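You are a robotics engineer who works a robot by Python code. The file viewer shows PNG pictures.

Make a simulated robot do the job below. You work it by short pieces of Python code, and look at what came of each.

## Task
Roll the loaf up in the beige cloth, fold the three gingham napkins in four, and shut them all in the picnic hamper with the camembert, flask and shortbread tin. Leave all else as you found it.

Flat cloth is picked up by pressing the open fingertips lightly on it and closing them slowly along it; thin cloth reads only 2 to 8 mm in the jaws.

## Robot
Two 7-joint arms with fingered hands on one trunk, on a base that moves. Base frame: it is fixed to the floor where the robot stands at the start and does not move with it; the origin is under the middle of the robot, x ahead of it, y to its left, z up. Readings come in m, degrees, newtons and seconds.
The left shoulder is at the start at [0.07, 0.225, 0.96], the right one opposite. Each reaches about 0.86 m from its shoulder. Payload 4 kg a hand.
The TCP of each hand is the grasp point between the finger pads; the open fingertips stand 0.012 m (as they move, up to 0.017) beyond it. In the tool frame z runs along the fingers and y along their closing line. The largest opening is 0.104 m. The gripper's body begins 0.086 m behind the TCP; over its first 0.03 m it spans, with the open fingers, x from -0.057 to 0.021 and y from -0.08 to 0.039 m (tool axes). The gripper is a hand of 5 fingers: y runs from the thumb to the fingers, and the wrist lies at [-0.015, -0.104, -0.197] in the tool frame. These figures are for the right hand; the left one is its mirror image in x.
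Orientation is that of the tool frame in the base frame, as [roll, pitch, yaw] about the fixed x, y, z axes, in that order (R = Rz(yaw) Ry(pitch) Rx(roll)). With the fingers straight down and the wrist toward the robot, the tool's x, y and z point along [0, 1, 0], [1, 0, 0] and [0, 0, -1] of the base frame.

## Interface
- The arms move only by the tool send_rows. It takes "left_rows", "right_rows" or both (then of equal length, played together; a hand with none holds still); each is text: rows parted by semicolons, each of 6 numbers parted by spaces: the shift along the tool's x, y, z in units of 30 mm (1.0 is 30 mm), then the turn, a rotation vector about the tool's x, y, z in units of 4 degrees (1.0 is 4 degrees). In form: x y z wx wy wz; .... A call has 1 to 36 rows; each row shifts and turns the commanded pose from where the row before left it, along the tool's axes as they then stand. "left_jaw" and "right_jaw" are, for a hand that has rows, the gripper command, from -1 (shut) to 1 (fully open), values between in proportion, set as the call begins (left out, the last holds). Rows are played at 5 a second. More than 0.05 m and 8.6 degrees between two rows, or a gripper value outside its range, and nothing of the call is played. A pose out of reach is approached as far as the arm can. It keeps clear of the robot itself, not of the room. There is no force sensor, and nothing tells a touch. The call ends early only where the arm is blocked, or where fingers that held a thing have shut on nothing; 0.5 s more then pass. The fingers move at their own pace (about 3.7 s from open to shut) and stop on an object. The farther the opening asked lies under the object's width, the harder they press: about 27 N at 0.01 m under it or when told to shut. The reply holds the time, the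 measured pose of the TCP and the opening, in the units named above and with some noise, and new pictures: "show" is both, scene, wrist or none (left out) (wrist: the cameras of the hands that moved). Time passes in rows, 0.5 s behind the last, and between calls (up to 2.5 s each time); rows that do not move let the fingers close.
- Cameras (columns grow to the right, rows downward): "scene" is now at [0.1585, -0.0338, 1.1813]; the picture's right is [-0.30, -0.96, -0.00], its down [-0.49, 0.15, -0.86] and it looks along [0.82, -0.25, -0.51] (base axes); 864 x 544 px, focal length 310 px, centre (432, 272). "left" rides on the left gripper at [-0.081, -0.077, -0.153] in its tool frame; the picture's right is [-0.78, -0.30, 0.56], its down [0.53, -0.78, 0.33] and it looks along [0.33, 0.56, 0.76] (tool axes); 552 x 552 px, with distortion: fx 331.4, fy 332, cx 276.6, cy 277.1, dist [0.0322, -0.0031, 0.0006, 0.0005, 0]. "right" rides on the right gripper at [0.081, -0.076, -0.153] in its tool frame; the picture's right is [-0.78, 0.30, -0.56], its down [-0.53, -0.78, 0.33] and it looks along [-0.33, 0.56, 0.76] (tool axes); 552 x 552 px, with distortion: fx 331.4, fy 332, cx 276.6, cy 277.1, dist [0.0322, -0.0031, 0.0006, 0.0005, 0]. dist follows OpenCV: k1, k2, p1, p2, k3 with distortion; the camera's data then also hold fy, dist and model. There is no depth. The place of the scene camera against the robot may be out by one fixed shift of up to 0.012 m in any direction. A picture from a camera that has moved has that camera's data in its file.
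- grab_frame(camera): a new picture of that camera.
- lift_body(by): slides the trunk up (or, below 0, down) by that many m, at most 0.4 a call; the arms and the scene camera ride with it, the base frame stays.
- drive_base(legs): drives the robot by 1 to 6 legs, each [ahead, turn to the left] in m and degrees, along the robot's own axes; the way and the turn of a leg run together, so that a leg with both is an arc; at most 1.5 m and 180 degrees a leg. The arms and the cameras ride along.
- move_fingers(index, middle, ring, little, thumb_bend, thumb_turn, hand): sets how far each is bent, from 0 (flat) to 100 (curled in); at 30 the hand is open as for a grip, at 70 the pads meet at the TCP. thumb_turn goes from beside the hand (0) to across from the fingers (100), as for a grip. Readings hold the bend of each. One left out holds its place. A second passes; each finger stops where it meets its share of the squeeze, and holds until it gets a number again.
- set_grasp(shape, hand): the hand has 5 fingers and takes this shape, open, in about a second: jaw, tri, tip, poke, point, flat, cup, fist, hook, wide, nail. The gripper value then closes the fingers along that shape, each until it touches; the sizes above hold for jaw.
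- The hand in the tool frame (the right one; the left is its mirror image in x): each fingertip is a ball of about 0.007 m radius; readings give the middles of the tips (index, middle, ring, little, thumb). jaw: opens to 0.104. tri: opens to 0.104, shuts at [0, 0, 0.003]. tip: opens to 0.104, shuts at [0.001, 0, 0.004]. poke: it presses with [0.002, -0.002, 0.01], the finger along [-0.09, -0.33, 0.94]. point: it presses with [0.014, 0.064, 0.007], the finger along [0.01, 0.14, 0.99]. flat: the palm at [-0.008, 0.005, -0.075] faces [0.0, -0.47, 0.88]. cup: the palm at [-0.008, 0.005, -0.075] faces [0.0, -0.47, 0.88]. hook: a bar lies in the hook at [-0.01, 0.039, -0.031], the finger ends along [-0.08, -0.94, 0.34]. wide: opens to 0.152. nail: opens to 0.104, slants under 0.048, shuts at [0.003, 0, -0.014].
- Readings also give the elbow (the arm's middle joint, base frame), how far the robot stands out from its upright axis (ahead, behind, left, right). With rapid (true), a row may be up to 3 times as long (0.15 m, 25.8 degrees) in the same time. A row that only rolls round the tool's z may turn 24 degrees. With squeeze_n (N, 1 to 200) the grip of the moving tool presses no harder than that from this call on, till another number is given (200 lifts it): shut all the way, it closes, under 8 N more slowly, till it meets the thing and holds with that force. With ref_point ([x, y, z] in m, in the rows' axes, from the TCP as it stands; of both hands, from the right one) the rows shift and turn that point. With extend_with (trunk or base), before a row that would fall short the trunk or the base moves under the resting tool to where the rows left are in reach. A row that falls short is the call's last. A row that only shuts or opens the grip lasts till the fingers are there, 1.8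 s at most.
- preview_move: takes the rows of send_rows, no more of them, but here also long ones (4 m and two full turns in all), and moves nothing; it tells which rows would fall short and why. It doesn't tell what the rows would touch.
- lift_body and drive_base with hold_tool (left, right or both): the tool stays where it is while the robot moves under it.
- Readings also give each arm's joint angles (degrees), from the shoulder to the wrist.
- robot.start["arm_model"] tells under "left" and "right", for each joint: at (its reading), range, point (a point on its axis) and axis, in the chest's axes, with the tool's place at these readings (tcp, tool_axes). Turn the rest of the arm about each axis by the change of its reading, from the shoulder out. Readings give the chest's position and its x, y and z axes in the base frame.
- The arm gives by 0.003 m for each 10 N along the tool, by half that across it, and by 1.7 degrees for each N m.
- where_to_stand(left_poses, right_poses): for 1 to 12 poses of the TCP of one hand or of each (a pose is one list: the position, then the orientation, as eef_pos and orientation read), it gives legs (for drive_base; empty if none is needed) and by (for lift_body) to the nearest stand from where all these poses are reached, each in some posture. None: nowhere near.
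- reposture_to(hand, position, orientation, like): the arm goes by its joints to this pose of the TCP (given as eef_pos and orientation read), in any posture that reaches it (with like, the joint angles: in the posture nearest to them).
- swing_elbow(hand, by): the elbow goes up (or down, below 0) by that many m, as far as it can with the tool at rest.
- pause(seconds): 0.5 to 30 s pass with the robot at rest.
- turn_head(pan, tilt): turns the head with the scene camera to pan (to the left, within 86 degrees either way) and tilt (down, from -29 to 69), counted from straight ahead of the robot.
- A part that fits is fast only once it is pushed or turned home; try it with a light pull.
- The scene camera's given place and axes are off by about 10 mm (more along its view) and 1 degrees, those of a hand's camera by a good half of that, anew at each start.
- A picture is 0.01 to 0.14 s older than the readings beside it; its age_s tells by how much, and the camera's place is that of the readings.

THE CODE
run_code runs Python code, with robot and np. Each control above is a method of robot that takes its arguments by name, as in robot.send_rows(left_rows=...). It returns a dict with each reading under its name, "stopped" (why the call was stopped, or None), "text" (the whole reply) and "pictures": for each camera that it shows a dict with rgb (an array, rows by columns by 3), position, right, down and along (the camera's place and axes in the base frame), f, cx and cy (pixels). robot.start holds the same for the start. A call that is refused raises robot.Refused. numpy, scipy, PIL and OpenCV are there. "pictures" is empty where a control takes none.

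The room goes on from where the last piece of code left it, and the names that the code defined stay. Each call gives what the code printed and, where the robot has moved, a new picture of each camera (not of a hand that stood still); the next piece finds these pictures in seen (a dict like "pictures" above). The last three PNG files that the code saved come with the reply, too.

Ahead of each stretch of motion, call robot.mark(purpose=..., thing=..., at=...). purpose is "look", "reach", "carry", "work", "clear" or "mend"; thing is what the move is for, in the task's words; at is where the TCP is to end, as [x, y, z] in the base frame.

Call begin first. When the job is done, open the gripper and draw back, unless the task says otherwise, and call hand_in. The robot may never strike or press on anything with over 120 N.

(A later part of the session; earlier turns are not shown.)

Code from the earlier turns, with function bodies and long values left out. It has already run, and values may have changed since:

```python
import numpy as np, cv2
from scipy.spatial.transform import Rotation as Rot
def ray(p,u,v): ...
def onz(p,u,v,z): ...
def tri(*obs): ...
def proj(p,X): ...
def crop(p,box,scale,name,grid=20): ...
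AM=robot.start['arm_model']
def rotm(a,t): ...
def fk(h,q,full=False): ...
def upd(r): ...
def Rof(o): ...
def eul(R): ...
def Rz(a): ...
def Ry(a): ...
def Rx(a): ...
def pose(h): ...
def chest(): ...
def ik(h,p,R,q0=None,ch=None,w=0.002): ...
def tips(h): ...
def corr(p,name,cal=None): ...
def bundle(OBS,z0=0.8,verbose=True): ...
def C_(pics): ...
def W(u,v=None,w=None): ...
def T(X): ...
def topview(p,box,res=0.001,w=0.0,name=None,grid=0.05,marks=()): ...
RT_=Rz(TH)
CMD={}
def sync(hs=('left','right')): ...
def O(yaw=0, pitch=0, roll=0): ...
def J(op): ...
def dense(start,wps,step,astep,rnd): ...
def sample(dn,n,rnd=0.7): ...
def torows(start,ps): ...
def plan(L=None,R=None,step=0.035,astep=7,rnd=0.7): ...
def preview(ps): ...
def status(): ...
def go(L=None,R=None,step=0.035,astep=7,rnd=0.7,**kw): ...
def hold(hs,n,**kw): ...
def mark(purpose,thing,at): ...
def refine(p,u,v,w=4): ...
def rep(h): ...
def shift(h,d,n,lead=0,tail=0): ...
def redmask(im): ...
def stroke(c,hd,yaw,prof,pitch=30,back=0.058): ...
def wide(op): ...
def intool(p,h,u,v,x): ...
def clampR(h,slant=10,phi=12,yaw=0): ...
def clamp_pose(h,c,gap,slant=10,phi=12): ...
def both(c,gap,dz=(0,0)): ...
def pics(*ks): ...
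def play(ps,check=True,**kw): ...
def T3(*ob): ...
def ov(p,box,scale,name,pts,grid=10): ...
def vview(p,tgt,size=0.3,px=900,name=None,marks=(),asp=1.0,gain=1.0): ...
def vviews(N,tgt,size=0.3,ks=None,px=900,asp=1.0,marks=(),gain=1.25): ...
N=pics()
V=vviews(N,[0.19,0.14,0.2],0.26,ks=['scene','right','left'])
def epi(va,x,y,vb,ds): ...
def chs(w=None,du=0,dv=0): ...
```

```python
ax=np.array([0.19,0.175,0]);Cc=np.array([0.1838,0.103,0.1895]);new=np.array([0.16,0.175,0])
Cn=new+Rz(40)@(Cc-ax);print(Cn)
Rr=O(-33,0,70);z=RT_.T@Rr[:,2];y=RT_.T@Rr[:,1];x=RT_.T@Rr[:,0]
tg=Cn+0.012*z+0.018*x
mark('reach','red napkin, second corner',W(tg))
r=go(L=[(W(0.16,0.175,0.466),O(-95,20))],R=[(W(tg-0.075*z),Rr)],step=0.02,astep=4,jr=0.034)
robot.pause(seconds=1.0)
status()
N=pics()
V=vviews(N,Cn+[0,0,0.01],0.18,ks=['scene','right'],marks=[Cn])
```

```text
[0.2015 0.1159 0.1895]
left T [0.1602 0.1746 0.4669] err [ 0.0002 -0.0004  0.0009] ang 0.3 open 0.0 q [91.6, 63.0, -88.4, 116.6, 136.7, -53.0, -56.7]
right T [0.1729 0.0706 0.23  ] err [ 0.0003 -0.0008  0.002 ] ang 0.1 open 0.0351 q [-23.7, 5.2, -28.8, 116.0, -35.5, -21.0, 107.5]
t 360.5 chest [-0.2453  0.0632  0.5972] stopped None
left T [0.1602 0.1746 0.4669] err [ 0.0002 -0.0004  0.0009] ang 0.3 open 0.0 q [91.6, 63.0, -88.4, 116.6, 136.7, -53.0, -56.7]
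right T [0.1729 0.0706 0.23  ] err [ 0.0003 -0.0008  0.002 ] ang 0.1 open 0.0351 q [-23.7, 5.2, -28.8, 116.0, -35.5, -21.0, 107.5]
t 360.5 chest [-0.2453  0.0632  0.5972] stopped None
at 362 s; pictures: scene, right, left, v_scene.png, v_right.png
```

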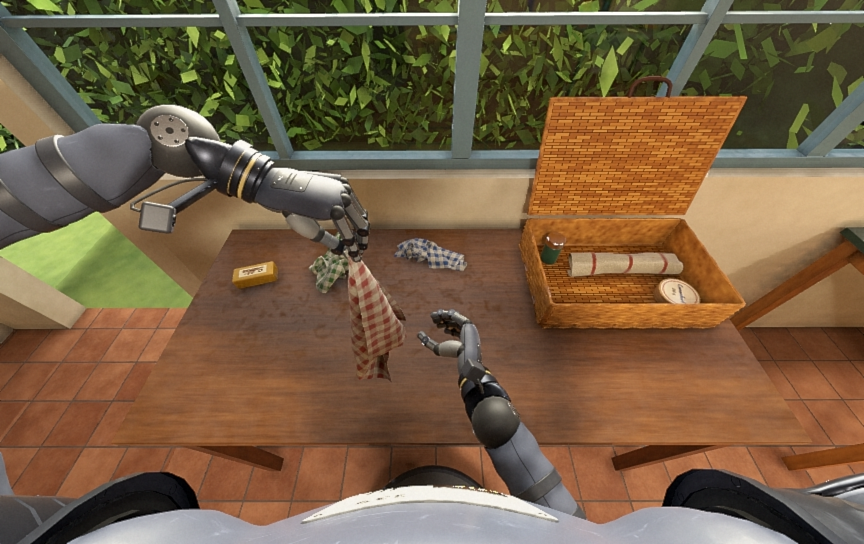

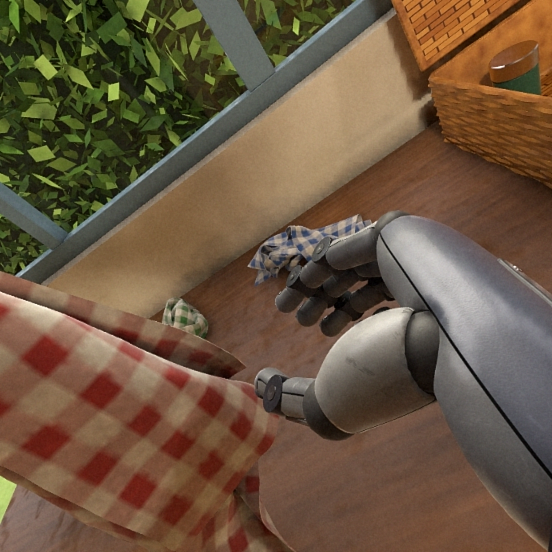

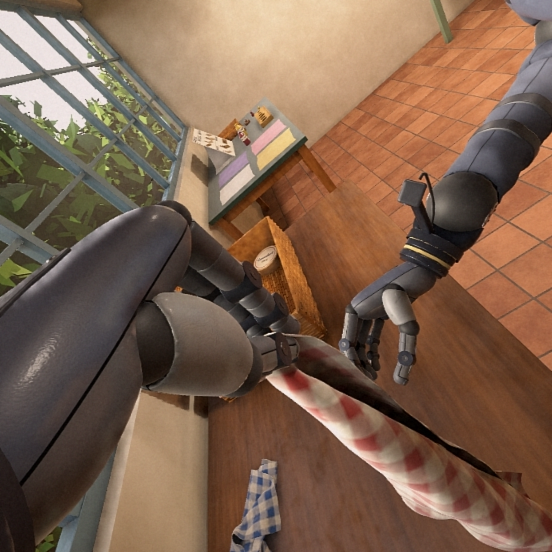

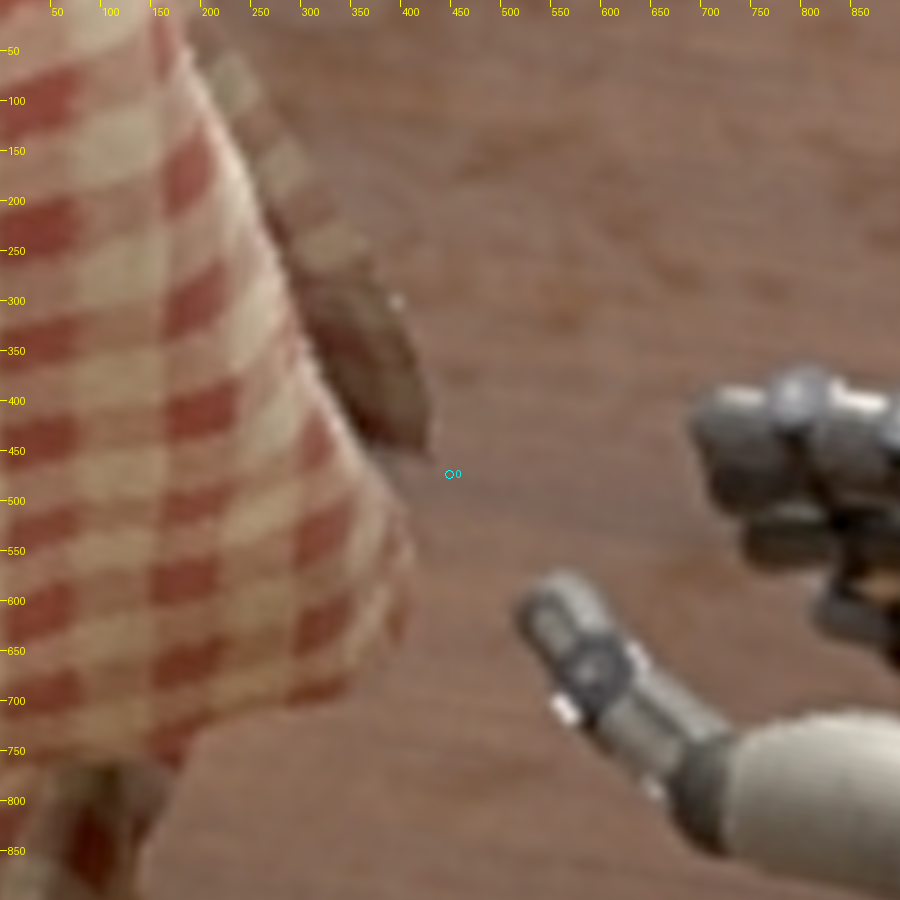

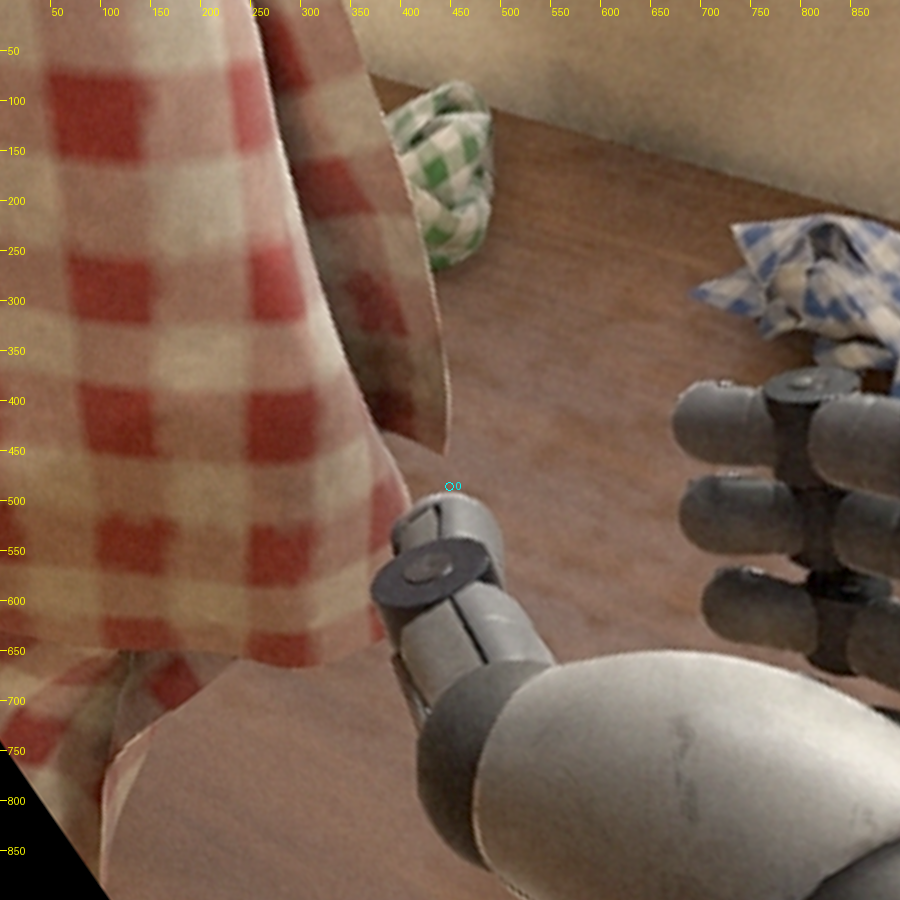

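```python
Cc,e=T3((V['right'],446,456),(V['scene'],428,458));print(Cc,e)
for xy in [(446,370),(412,190),(378,428),(405,490),(385,640)]:
    print(xy)
    for e in epi(V['right'],*xy,V['scene'],np.arange(0.22,0.30,0.012)): print('  ',e)
print(tips('right'))
```

```text
[0.2037 0.1197 0.1935] [0.0014, 0.0014]
(446, 370)
   ([0.196, 0.113, 0.224], [458.0, 412.0])
   ([0.204, 0.119, 0.217], [439.0, 393.0])
   ([0.212, 0.124, 0.209], [420.0, 373.0])
   ([0.22, 0.129, 0.202], [402.0, 355.0])
   ([0.228, 0.134, 0.195], [384.0, 337.0])
   ([0.236, 0.139, 0.187], [367.0, 320.0])
   ([0.244, 0.144, 0.18], [351.0, 303.0])
(412, 190)
   ([0.208, 0.128, 0.251], [392.0, 276.0])
   ([0.217, 0.134, 0.245], [369.0, 251.0])
   ([0.225, 0.14, 0.239], [348.0, 226.0])
   ([0.234, 0.146, 0.233], [327.0, 202.0])
   ([0.243, 0.152, 0.228], [306.0, 179.0])
   ([0.251, 0.158, 0.222], [286.0, 156.0])
   ([0.26, 0.164, 0.216], [267.0, 134.0])
(378, 428)
   ([0.184, 0.12, 0.216], [413.0, 483.0])
   ([0.191, 0.126, 0.208], [392.0, 467.0])
   ([0.198, 0.131, 0.201], [372.0, 450.0])
   ([0.206, 0.137, 0.193], [352.0, 434.0])
   ([0.213, 0.142, 0.185], [333.0, 419.0])
   ([0.22, 0.148, 0.177], [315.0, 404.0])
   ([0.228, 0.153, 0.169], [297.0, 389.0])
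(405, 490)
   ([0.18, 0.112, 0.208], [451.0, 527.0])
   ([0.187, 0.117, 0.199], [432.0, 512.0])
   ([0.194, 0.122, 0.191], [413.0, 497.0])
   ([0.202, 0.127, 0.183], [395.0, 483.0])
   ([0.209, 0.132, 0.175], [378.0, 469.0])
   ([0.216, 0.137, 0.166], [361.0, 455.0])
   ([0.223, 0.142, 0.158], [344.0, 442.0])
(385, 640)
   ([0.161, 0.104, 0.189], [475.0, 660.0])
   ([0.168, 0.109, 0.18], [456.0, 649.0])
   ([0.174, 0.114, 0.171], [439.0, 640.0])
   ([0.18, 0.118, 0.161], [422.0, 630.0])
   ([0.186, 0.123, 0.152], [405.0, 621.0])
   ([0.192, 0.127, 0.143], [389.0, 612.0])
   ([0.198, 0.132, 0.134], [374.0, 603.0])
[[ 0.7633 -1.0118  1.0339]
 [ 0.7605 -1.0158  1.018 ]
 [ 0.7573 -1.0254  1.0045]
 [ 0.751  -1.0412  0.9928]
 [ 0.7191 -0.992   1.0287]]
at 362 s; pictures: none, as the robot has not moved
```

```python
Rr=O(-20,0,70);x,y,z=(RT_.T@Rr).T
th=np.array([0.198,0.138,0.212]);tg=th+0.021*y-0.003*z;print(tg)
mark('reach','red napkin, second corner',W(tg))
r=go(R=[(W(tg-0.035*z),Rr),(W(tg),Rr,0.008)],step=0.012,astep=4,jr=0.028)
status()
N=pics()
V=vviews(N,[0.205,0.13,0.21],0.14,ks=['scene','right','left'])
```

```text
[0.2168 0.1282 0.213 ]
left T [0.1599 0.1749 0.4668] err [-0.0001 -0.0001  0.0008] ang 0.3 open 0.0 q [91.5, 63.0, -88.4, 116.5, 136.7, -53.0, -56.9]
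right T [0.2177 0.1277 0.215 ] err [ 0.0009 -0.0004  0.002 ] ang 0.3 open 0.0296 q [-4.1, 12.1, -39.4, 103.7, -21.7, -20.9, 107.2]
t 364.7 chest [-0.2457  0.0635  0.5981] stopped None
left T [0.1599 0.1749 0.4668] err [-0.0001 -0.0001  0.0008] ang 0.3 open 0.0 q [91.5, 63.0, -88.4, 116.5, 136.7, -53.0, -56.9]
right T [0.2177 0.1277 0.215 ] err [ 0.0009 -0.0004  0.002 ] ang 0.3 open 0.0296 q [-4.1, 12.1, -39.4, 103.7, -21.7, -20.9, 107.2]
t 364.7 chest [-0.2457  0.0635  0.5981] stopped None
at 365 s; pictures: scene, right, v_scene.png, v_right.png, v_left.png
```

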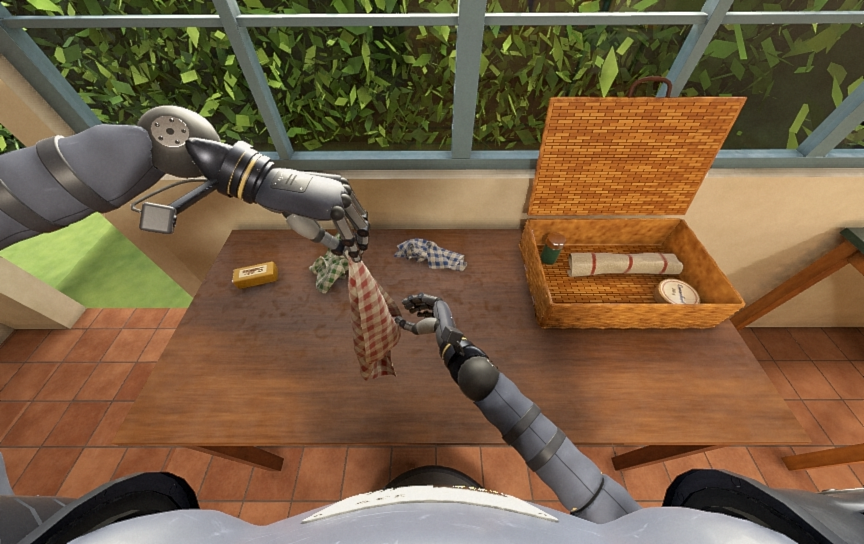

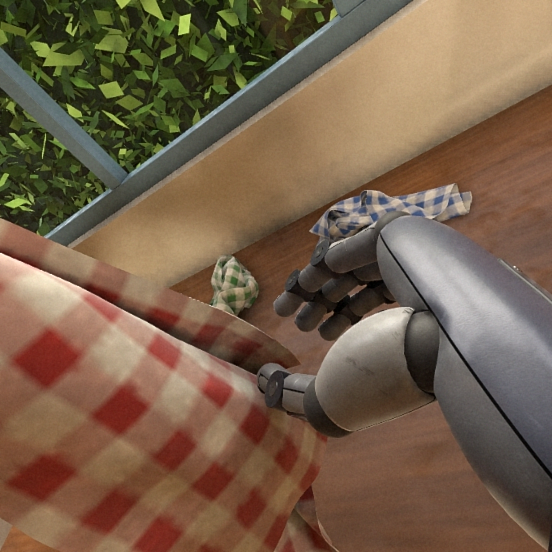

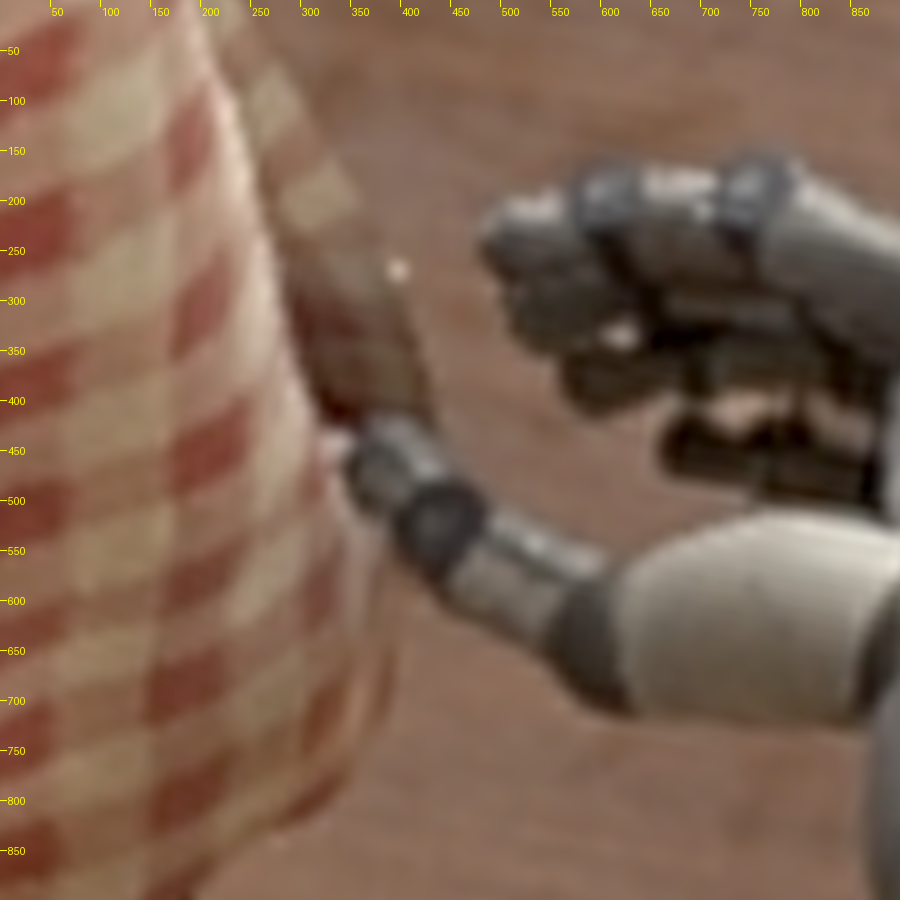

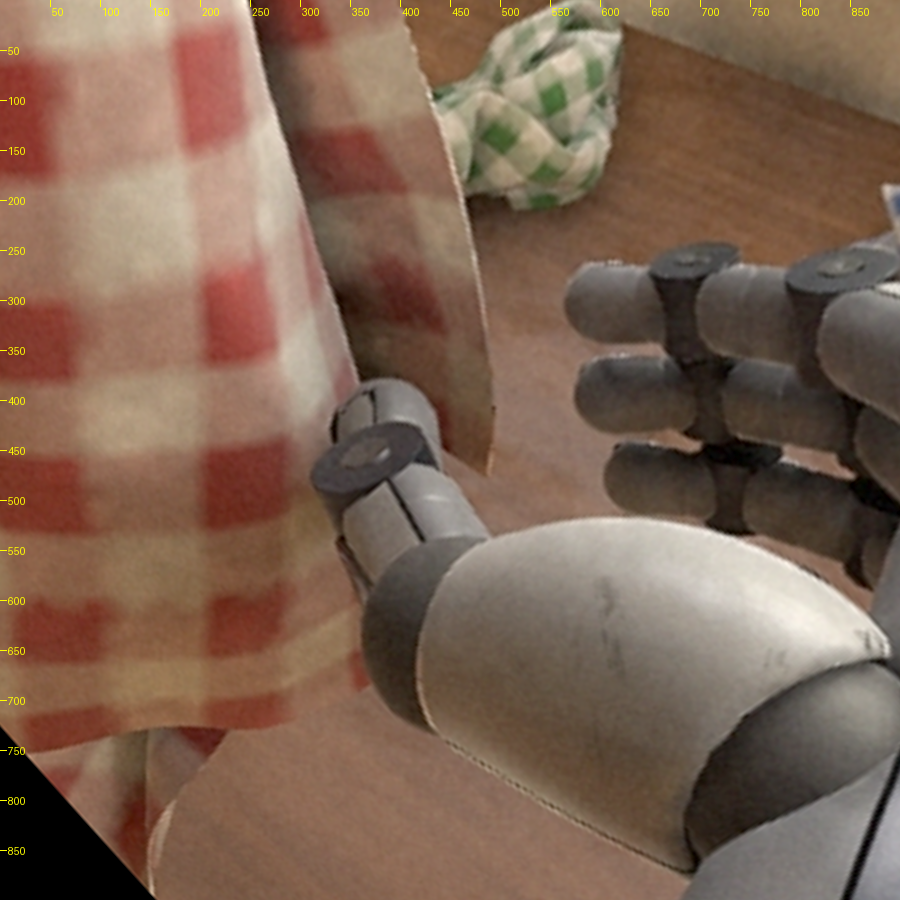

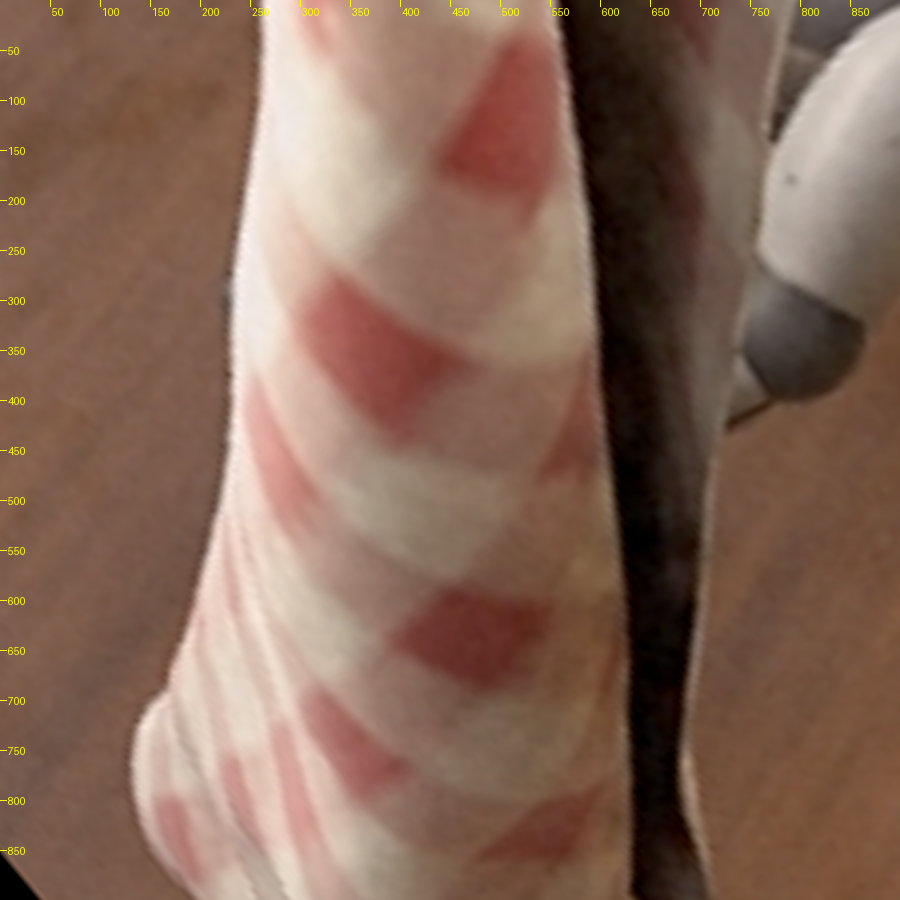

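```python
def tool(h,Xt):
    p,R=pose(h);return (R.T@(W(Xt)-p)).round(4)
for xy in [(488,476),(492,400),(465,200)]:
    print(xy)
    for e in epi(V['right'],*xy,V['scene'],np.arange(0.18,0.235,0.008)): print('  ',e,tool('right',e[0]))
for t in tips('right'): print(T(t).round(4),proj(V['scene'],t).round(0),proj(V['right'],t).round(0))
```

```text
(488, 476)
   ([0.205, 0.122, 0.21], [498.0, 461.0]) [-0.008  -0.01   -0.0075]
   ([0.209, 0.126, 0.204], [483.0, 453.0]) [-0.0119 -0.0076 -0.0006]
   ([0.213, 0.129, 0.198], [469.0, 446.0]) [-0.0161 -0.0049  0.0054]
   ([0.218, 0.132, 0.192], [454.0, 439.0]) [-0.0202 -0.0012  0.0117]
   ([0.222, 0.135, 0.186], [440.0, 432.0]) [-0.0245  0.0015  0.0176]
   ([0.226, 0.138, 0.18], [426.0, 425.0]) [-0.0287  0.0042  0.0236]
   ([0.23, 0.141, 0.174], [413.0, 418.0]) [-0.0329  0.0069  0.0296]
(492, 400)
   ([0.212, 0.127, 0.218], [477.0, 392.0]) [ 0.0019 -0.0051 -0.0035]
   ([0.216, 0.131, 0.212], [461.0, 382.0]) [-0.002  -0.0027  0.0034]
   ([0.221, 0.134, 0.206], [445.0, 372.0]) [-0.0061  0.0009  0.0097]
   ([0.225, 0.137, 0.201], [430.0, 363.0]) [-0.0094  0.0036  0.0153]
   ([0.23, 0.141, 0.195], [415.0, 354.0]) [-0.0132  0.0069  0.0225]
   ([0.235, 0.144, 0.19], [401.0, 345.0]) [-0.0163  0.0106  0.0285]
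   ([0.239, 0.148, 0.184], [387.0, 336.0]) [-0.0203  0.0129  0.0353]
(465, 200)
   ([0.224, 0.143, 0.241], [394.0, 229.0]) [0.0301 0.0007 0.0067]
   ([0.229, 0.147, 0.236], [375.0, 213.0]) [0.0272 0.004  0.0136]
   ([0.234, 0.151, 0.232], [356.0, 198.0]) [0.0253 0.0073 0.0201]
   ([0.239, 0.155, 0.227], [338.0, 183.0]) [0.0224 0.0106 0.0269]
   ([0.244, 0.159, 0.222], [320.0, 169.0]) [0.0196 0.0139 0.0338]
   ([0.249, 0.163, 0.218], [303.0, 154.0]) [0.0177 0.0172 0.0403]
   ([0.255, 0.167, 0.213], [286.0, 140.0]) [0.0149 0.0215 0.0475]
[0.2395 0.1251 0.2193] [[524. 240.]] [[608. 306.]]
[0.237  0.1207 0.204 ] [[547. 310.]] [[612. 394.]]
[0.236  0.1116 0.1897] [[599. 371.]] [[643. 478.]]
[0.2315 0.0949 0.1786] [[692. 447.]] [[703. 581.]]
[0.1976 0.1386 0.2136] [[386. 469.]] [[376. 435.]]
at 365 s; pictures: none, as the robot has not moved
```

```python
Rr=O(-8,0,70);x,y,z=(RT_.T@Rr).T
th=np.array([0.214,0.146,0.205]);tg=th+0.021*y-0.003*z;print(tg)
mark('reach','red napkin, second corner',W(tg))
r=go(R=[(W(tg),Rr)],step=0.005,astep=3)
N=pics()
V=vviews(N,[0.205,0.13,0.21],0.14,ks=['scene','right'])
for t in tips('right'): print(T(t).round(4),proj(V['scene'],t).round(0),proj(V['right'],t).round(0))
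```

```text
[0.2344 0.1403 0.206 ]
left T [0.1599 0.1751 0.4668] err [-0.0001  0.0001  0.0008] ang 0.3 open 0.0 q [91.5, 63.0, -88.4, 116.5, 136.7, -53.0, -56.9]
right T [0.2351 0.139  0.2081] err [ 0.0007 -0.0012  0.0021] ang 0.3 open 0.0296 q [11.6, 21.6, -51.4, 96.7, -6.2, -14.7, 107.4]
t 367.1 chest [-0.2457  0.0636  0.5981] stopped None
[0.257  0.141  0.2124] [[448. 158.]] [[658. 276.]]
[0.2555 0.1361 0.1971] [[475. 223.]] [[657. 357.]]
[0.2564 0.127  0.1829] [[529. 274.]] [[681. 436.]]
[0.2555 0.1097 0.1718] [[628. 332.]] [[730. 533.]]
[0.2133 0.1456 0.2066] [[364. 399.]] [[438. 384.]]
at 368 s; pictures: scene, right, v_scene.png, v_right.png
```

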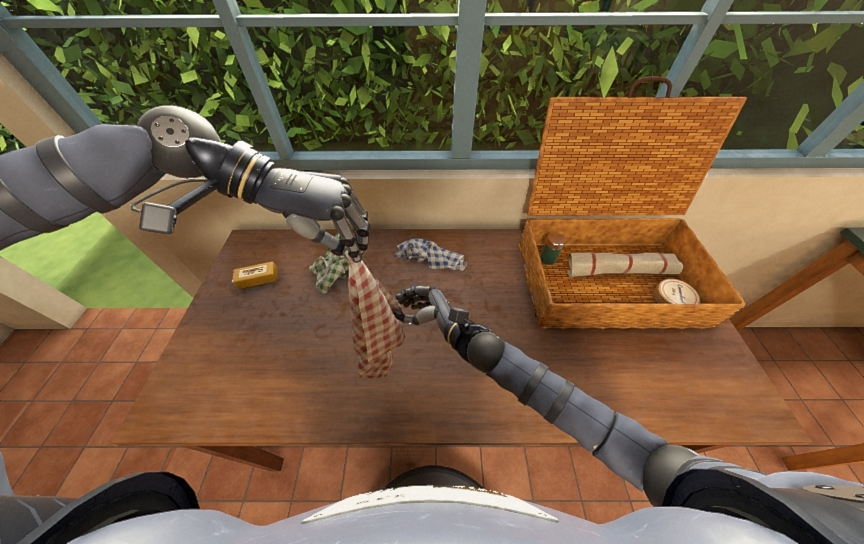

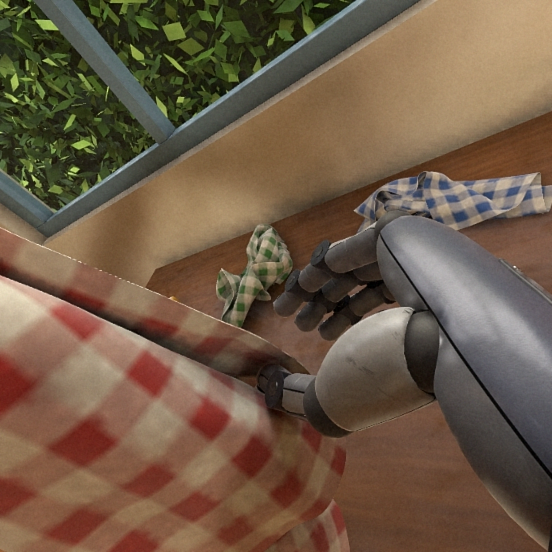

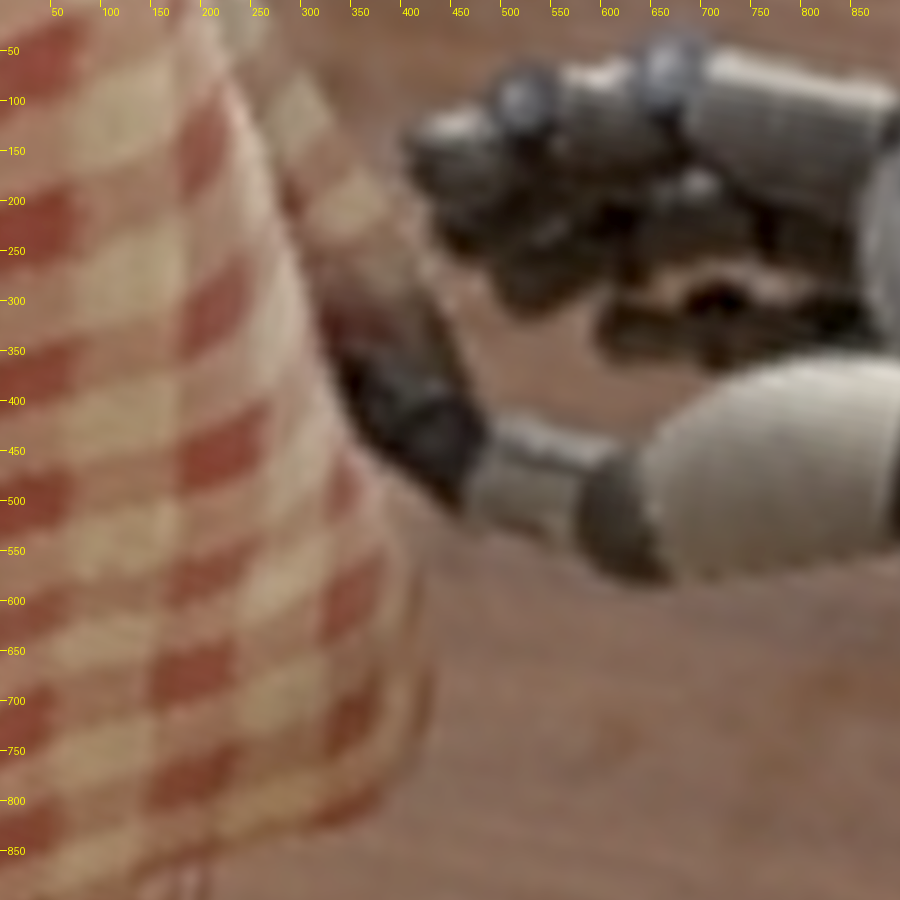

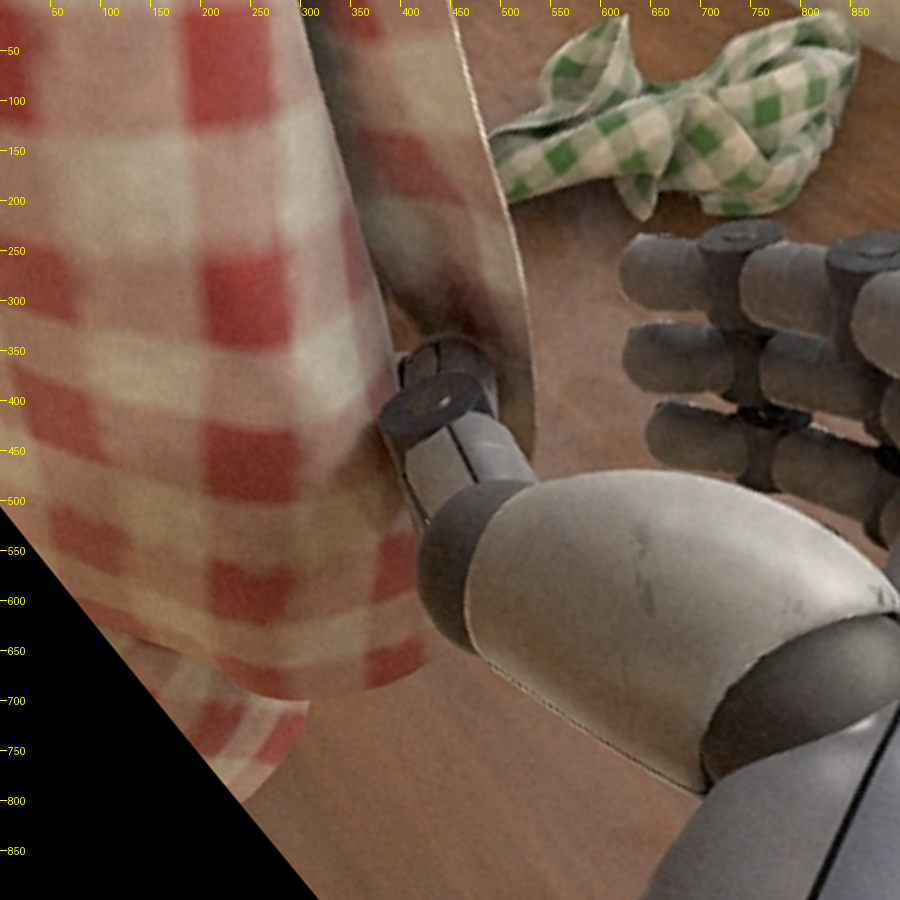

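```python
X,e=T3((V['right'],533,400),(V['scene'],466,380));print(X,e,tool('right',X))
ps={'right':shift('right',-0.011*y,5,lead=0,tail=4)}
r=play(ps,jr=0.0,sq=12)
N=pics()
V=vviews(N,[0.215,0.14,0.21],0.14,ks=['scene','right'])
```

```text
[0.2196 0.1301 0.2108] [0.0018, 0.0018] [-0.0012 -0.0141 -0.0114]
left T [0.16   0.175  0.4668] err [-0.     -0.      0.0008] ang 0.3 open 0.0 q [91.5, 63.0, -88.4, 116.5, 136.7, -53.0, -56.9]
right T [0.2243 0.1405 0.2083] err [ 0.0008 -0.0014  0.0023] ang 0.4 open 0.0 q [9.7, 21.5, -50.8, 98.3, -7.2, -15.3, 106.8]
t 370.4 chest [-0.2456  0.0635  0.5981] stopped None
at 371 s; pictures: scene, right, v_scene.png, v_right.png
```

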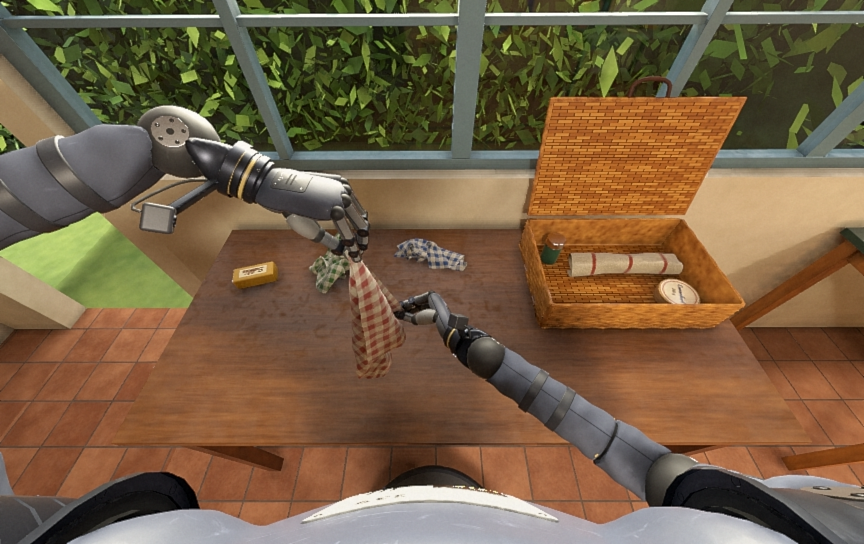

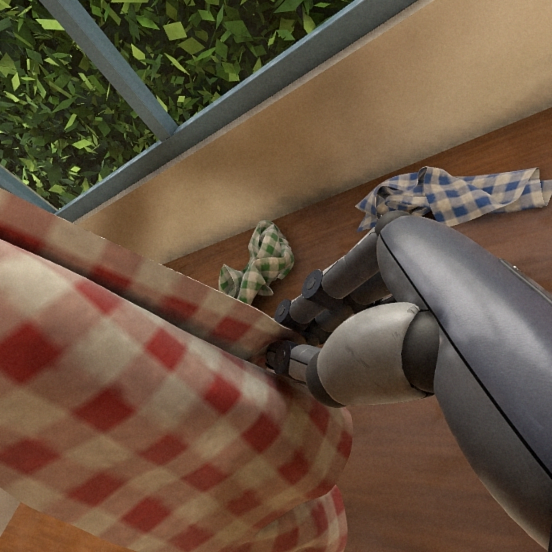

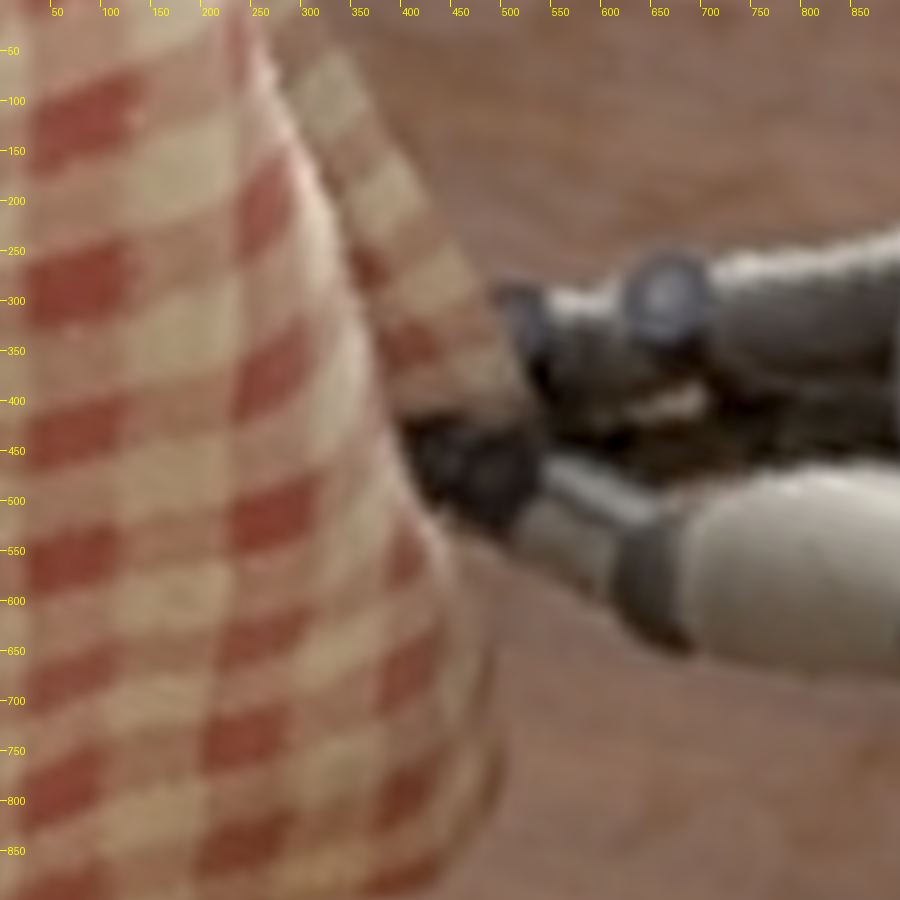

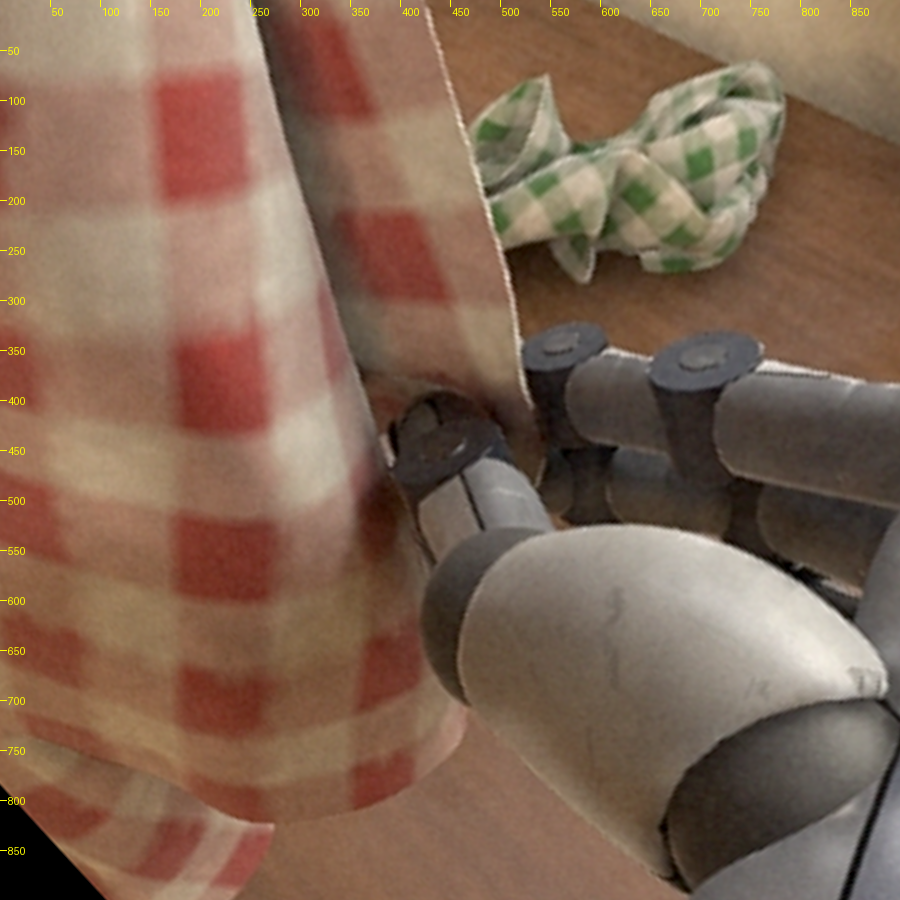

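```python
def lerp(a,b,s): return np.array(a,float)*(1-s)+np.array(b,float)*s
pl0=T(CMD['left'][0]);pr0=T(CMD['right'][0]);d0=pr0-pl0;print(np.linalg.norm(d0))
pl1=np.array([0.075,0.0,0.44]);d1=np.array([0.267,0,0])
from scipy.spatial.transform import Slerp
def sl(Ra,Rb,s): return Slerp([0,1],Rot.from_matrix([Ra,Rb]))([s]).as_matrix()[0]
def vsl(a,b,s):
    na,nb=np.linalg.norm(a),np.linalg.norm(b);om=np.arccos(a@b/na/nb)
    return (np.sin((1-s)*om)*a/na+np.sin(s*om)*b/nb)/np.sin(om)*(na*(1-s)+nb*s)
n=24;L=[];R_=[]
for i in range(1,n+1):
    t=i/n;s=t*t*(3-2*t)*0.6+0.4*t
    pl=lerp(pl0,pl1,s**1.3);d=vsl(d0,d1,s)*(1-0.05*np.sin(np.pi*s))
    L.append((W(pl),sl(CMD['left'][1],O(-90,0),s)));R_.append((W(pl+d),sl(CMD['right'][1],O(90,0),s)))
ps={'left':L,'right':R_}
print(preview(ps))
qL=qR=None
for i in range(3,n,4):
    a=ik('left',*L[i],qL);b=ik('right',*R_[i],qR);qL=a[0];qR=b[0];print(a[:3],b[:3],T(a[3]).round(2),T(b[3]).round(2))
```

```text
0.2696685909610784
every row is in reach
left fingertips at the last pose, as now bent (base frame): [[0.644, -1.088, 1.236], [0.659, -1.085, 1.235], [0.676, -1.082, 1.24], [0.691, -1.083, 1.252], [0.65, -1.078, 1.237]]
right fingertips at the last pose, as now bent (base frame): [[0.907, -1.059, 1.238], [0.925, -1.06, 1.237], [0.941, -1.061, 1.242], [0.956, -1.056, 1.254], [0.914, -1.07, 1.239]]
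(array([ 93.5,  61.5, -89.9, 118.4, 132.9, -51.3, -51.7]), 0.0, 0.0) (array([ 27.8,  28.8, -65. ,  94.6,   1.7, -11.7, 105.8]), 0.0, 0.0) [-0.    0.57  0.61] [-0.03 -0.3   0.34]
(array([ 97. ,  57.6, -92.7, 121.9, 126.3, -48.1, -41.7]), 0.0, 0.0) (array([ 59.1,  33.8, -93.2,  88.9,   7.3,  -0.4, 110.8]), 0.0, 0.0) [0.01 0.56 0.62] [ 0.07 -0.33  0.45]
(array([101.6,  50.5, -96.6, 125.4, 117.2, -44. , -27.3]), 0.0, 0.0) (array([  85.2,   30.2, -115.8,   81.6,   -0.6,   17.1,  119.5]), 0.0, 0.0) [0.04 0.53 0.64] [ 0.12 -0.31  0.56]
(array([ 106.3,   40.7, -100.1,  127.2,  107.7,  -40.8,  -10.6]), 0.0, 0.0) (array([  99.7,   26. , -124.4,   75.2,  -10.3,   34.5,  119.6]), 0.0, 0.0) [0.07 0.49 0.67] [ 0.13 -0.29  0.64]
(array([ 109.7,   30.6, -101.9,  127. ,  100.3,  -39.5,    3.8]), 0.0, 0.0) (array([ 109.4,   23.8, -127.3,   72.9,  -17.8,   47.2,  114.9]), 0.0, 0.0) [0.1  0.44 0.69] [ 0.12 -0.28  0.69]
(array([ 111.4,   23.8, -102.4,  125.9,   96.8,  -39.5,   12. ]), 0.0, 0.0) (array([ 115.5,   23.3, -128.4,   73.9,  -22.4,   53.6,  111. ]), 0.0, 0.0) [0.11 0.41 0.71] [ 0.11 -0.28  0.72]
at 374 s; pictures: scene
```

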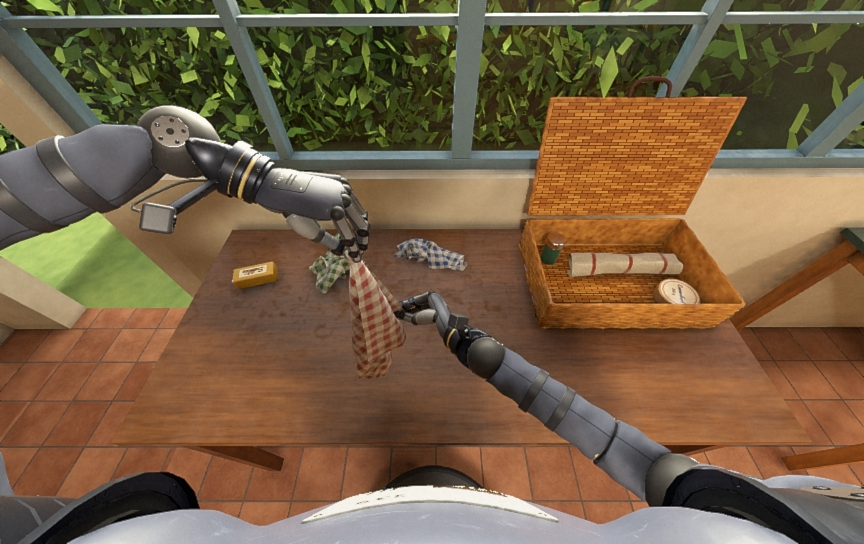

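```python
mark('work','red napkin: spread it between the hands',W(pl1+d1))
r=play(ps)
```

```text
left T [ 0.0752 -0.0001  0.4405] err [ 0.0002 -0.0001  0.0005] ang 0.2 open 0.0 q [112.4, 23.8, -103.4, 125.9, 97.6, -38.3, 11.4]
right T [ 0.3413 -0.0019  0.4419] err [-0.0007 -0.0019  0.0019] ang 0.3 open 0.0 q [115.1, 24.3, -126.8, 74.5, -24.5, 53.7, 112.5]
t 379.2 chest [-0.2457  0.0633  0.5981] stopped None
at 379 s; pictures: scene, right, left
```

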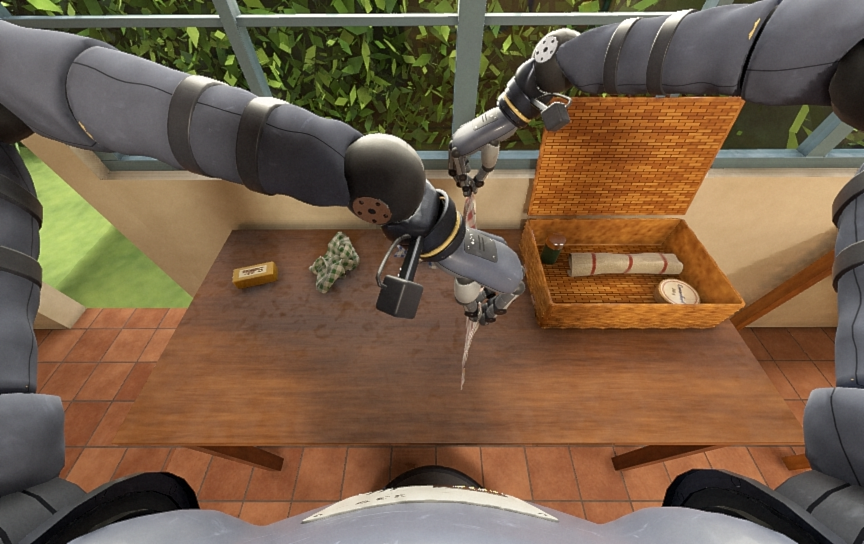

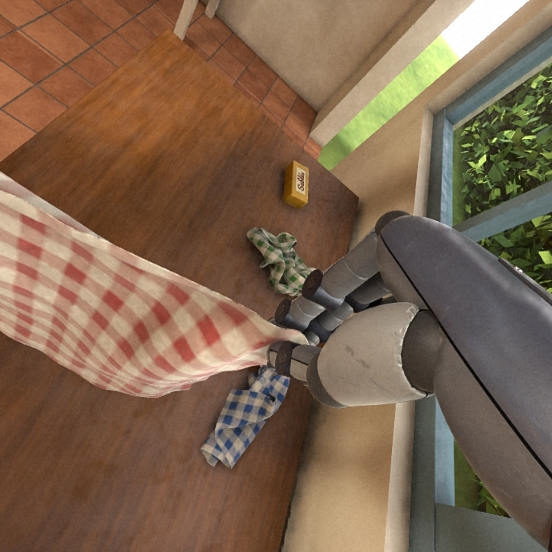

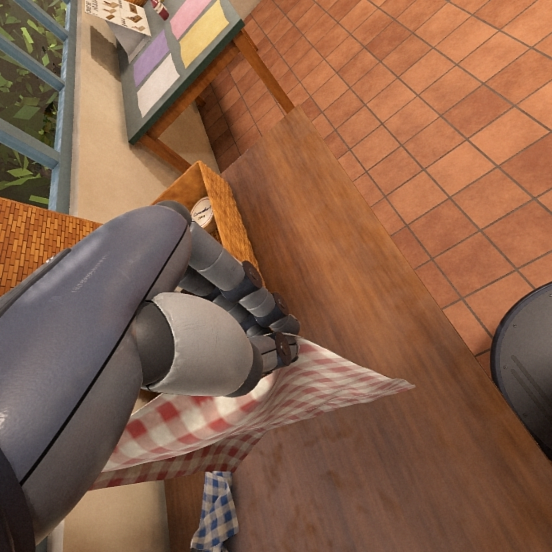

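```python
N=pics()
V=vviews(N,[0.2,0.0,0.25],0.5,ks=['scene','right','left'])
print(T3((N['left'],415,386),(N['scene'],462,390)))
```

```text
(array([0.0805, 0.0018, 0.1179]), [0.0003, 0.0003])
at 382 s; pictures: v_scene.png, v_right.png, v_left.png
```

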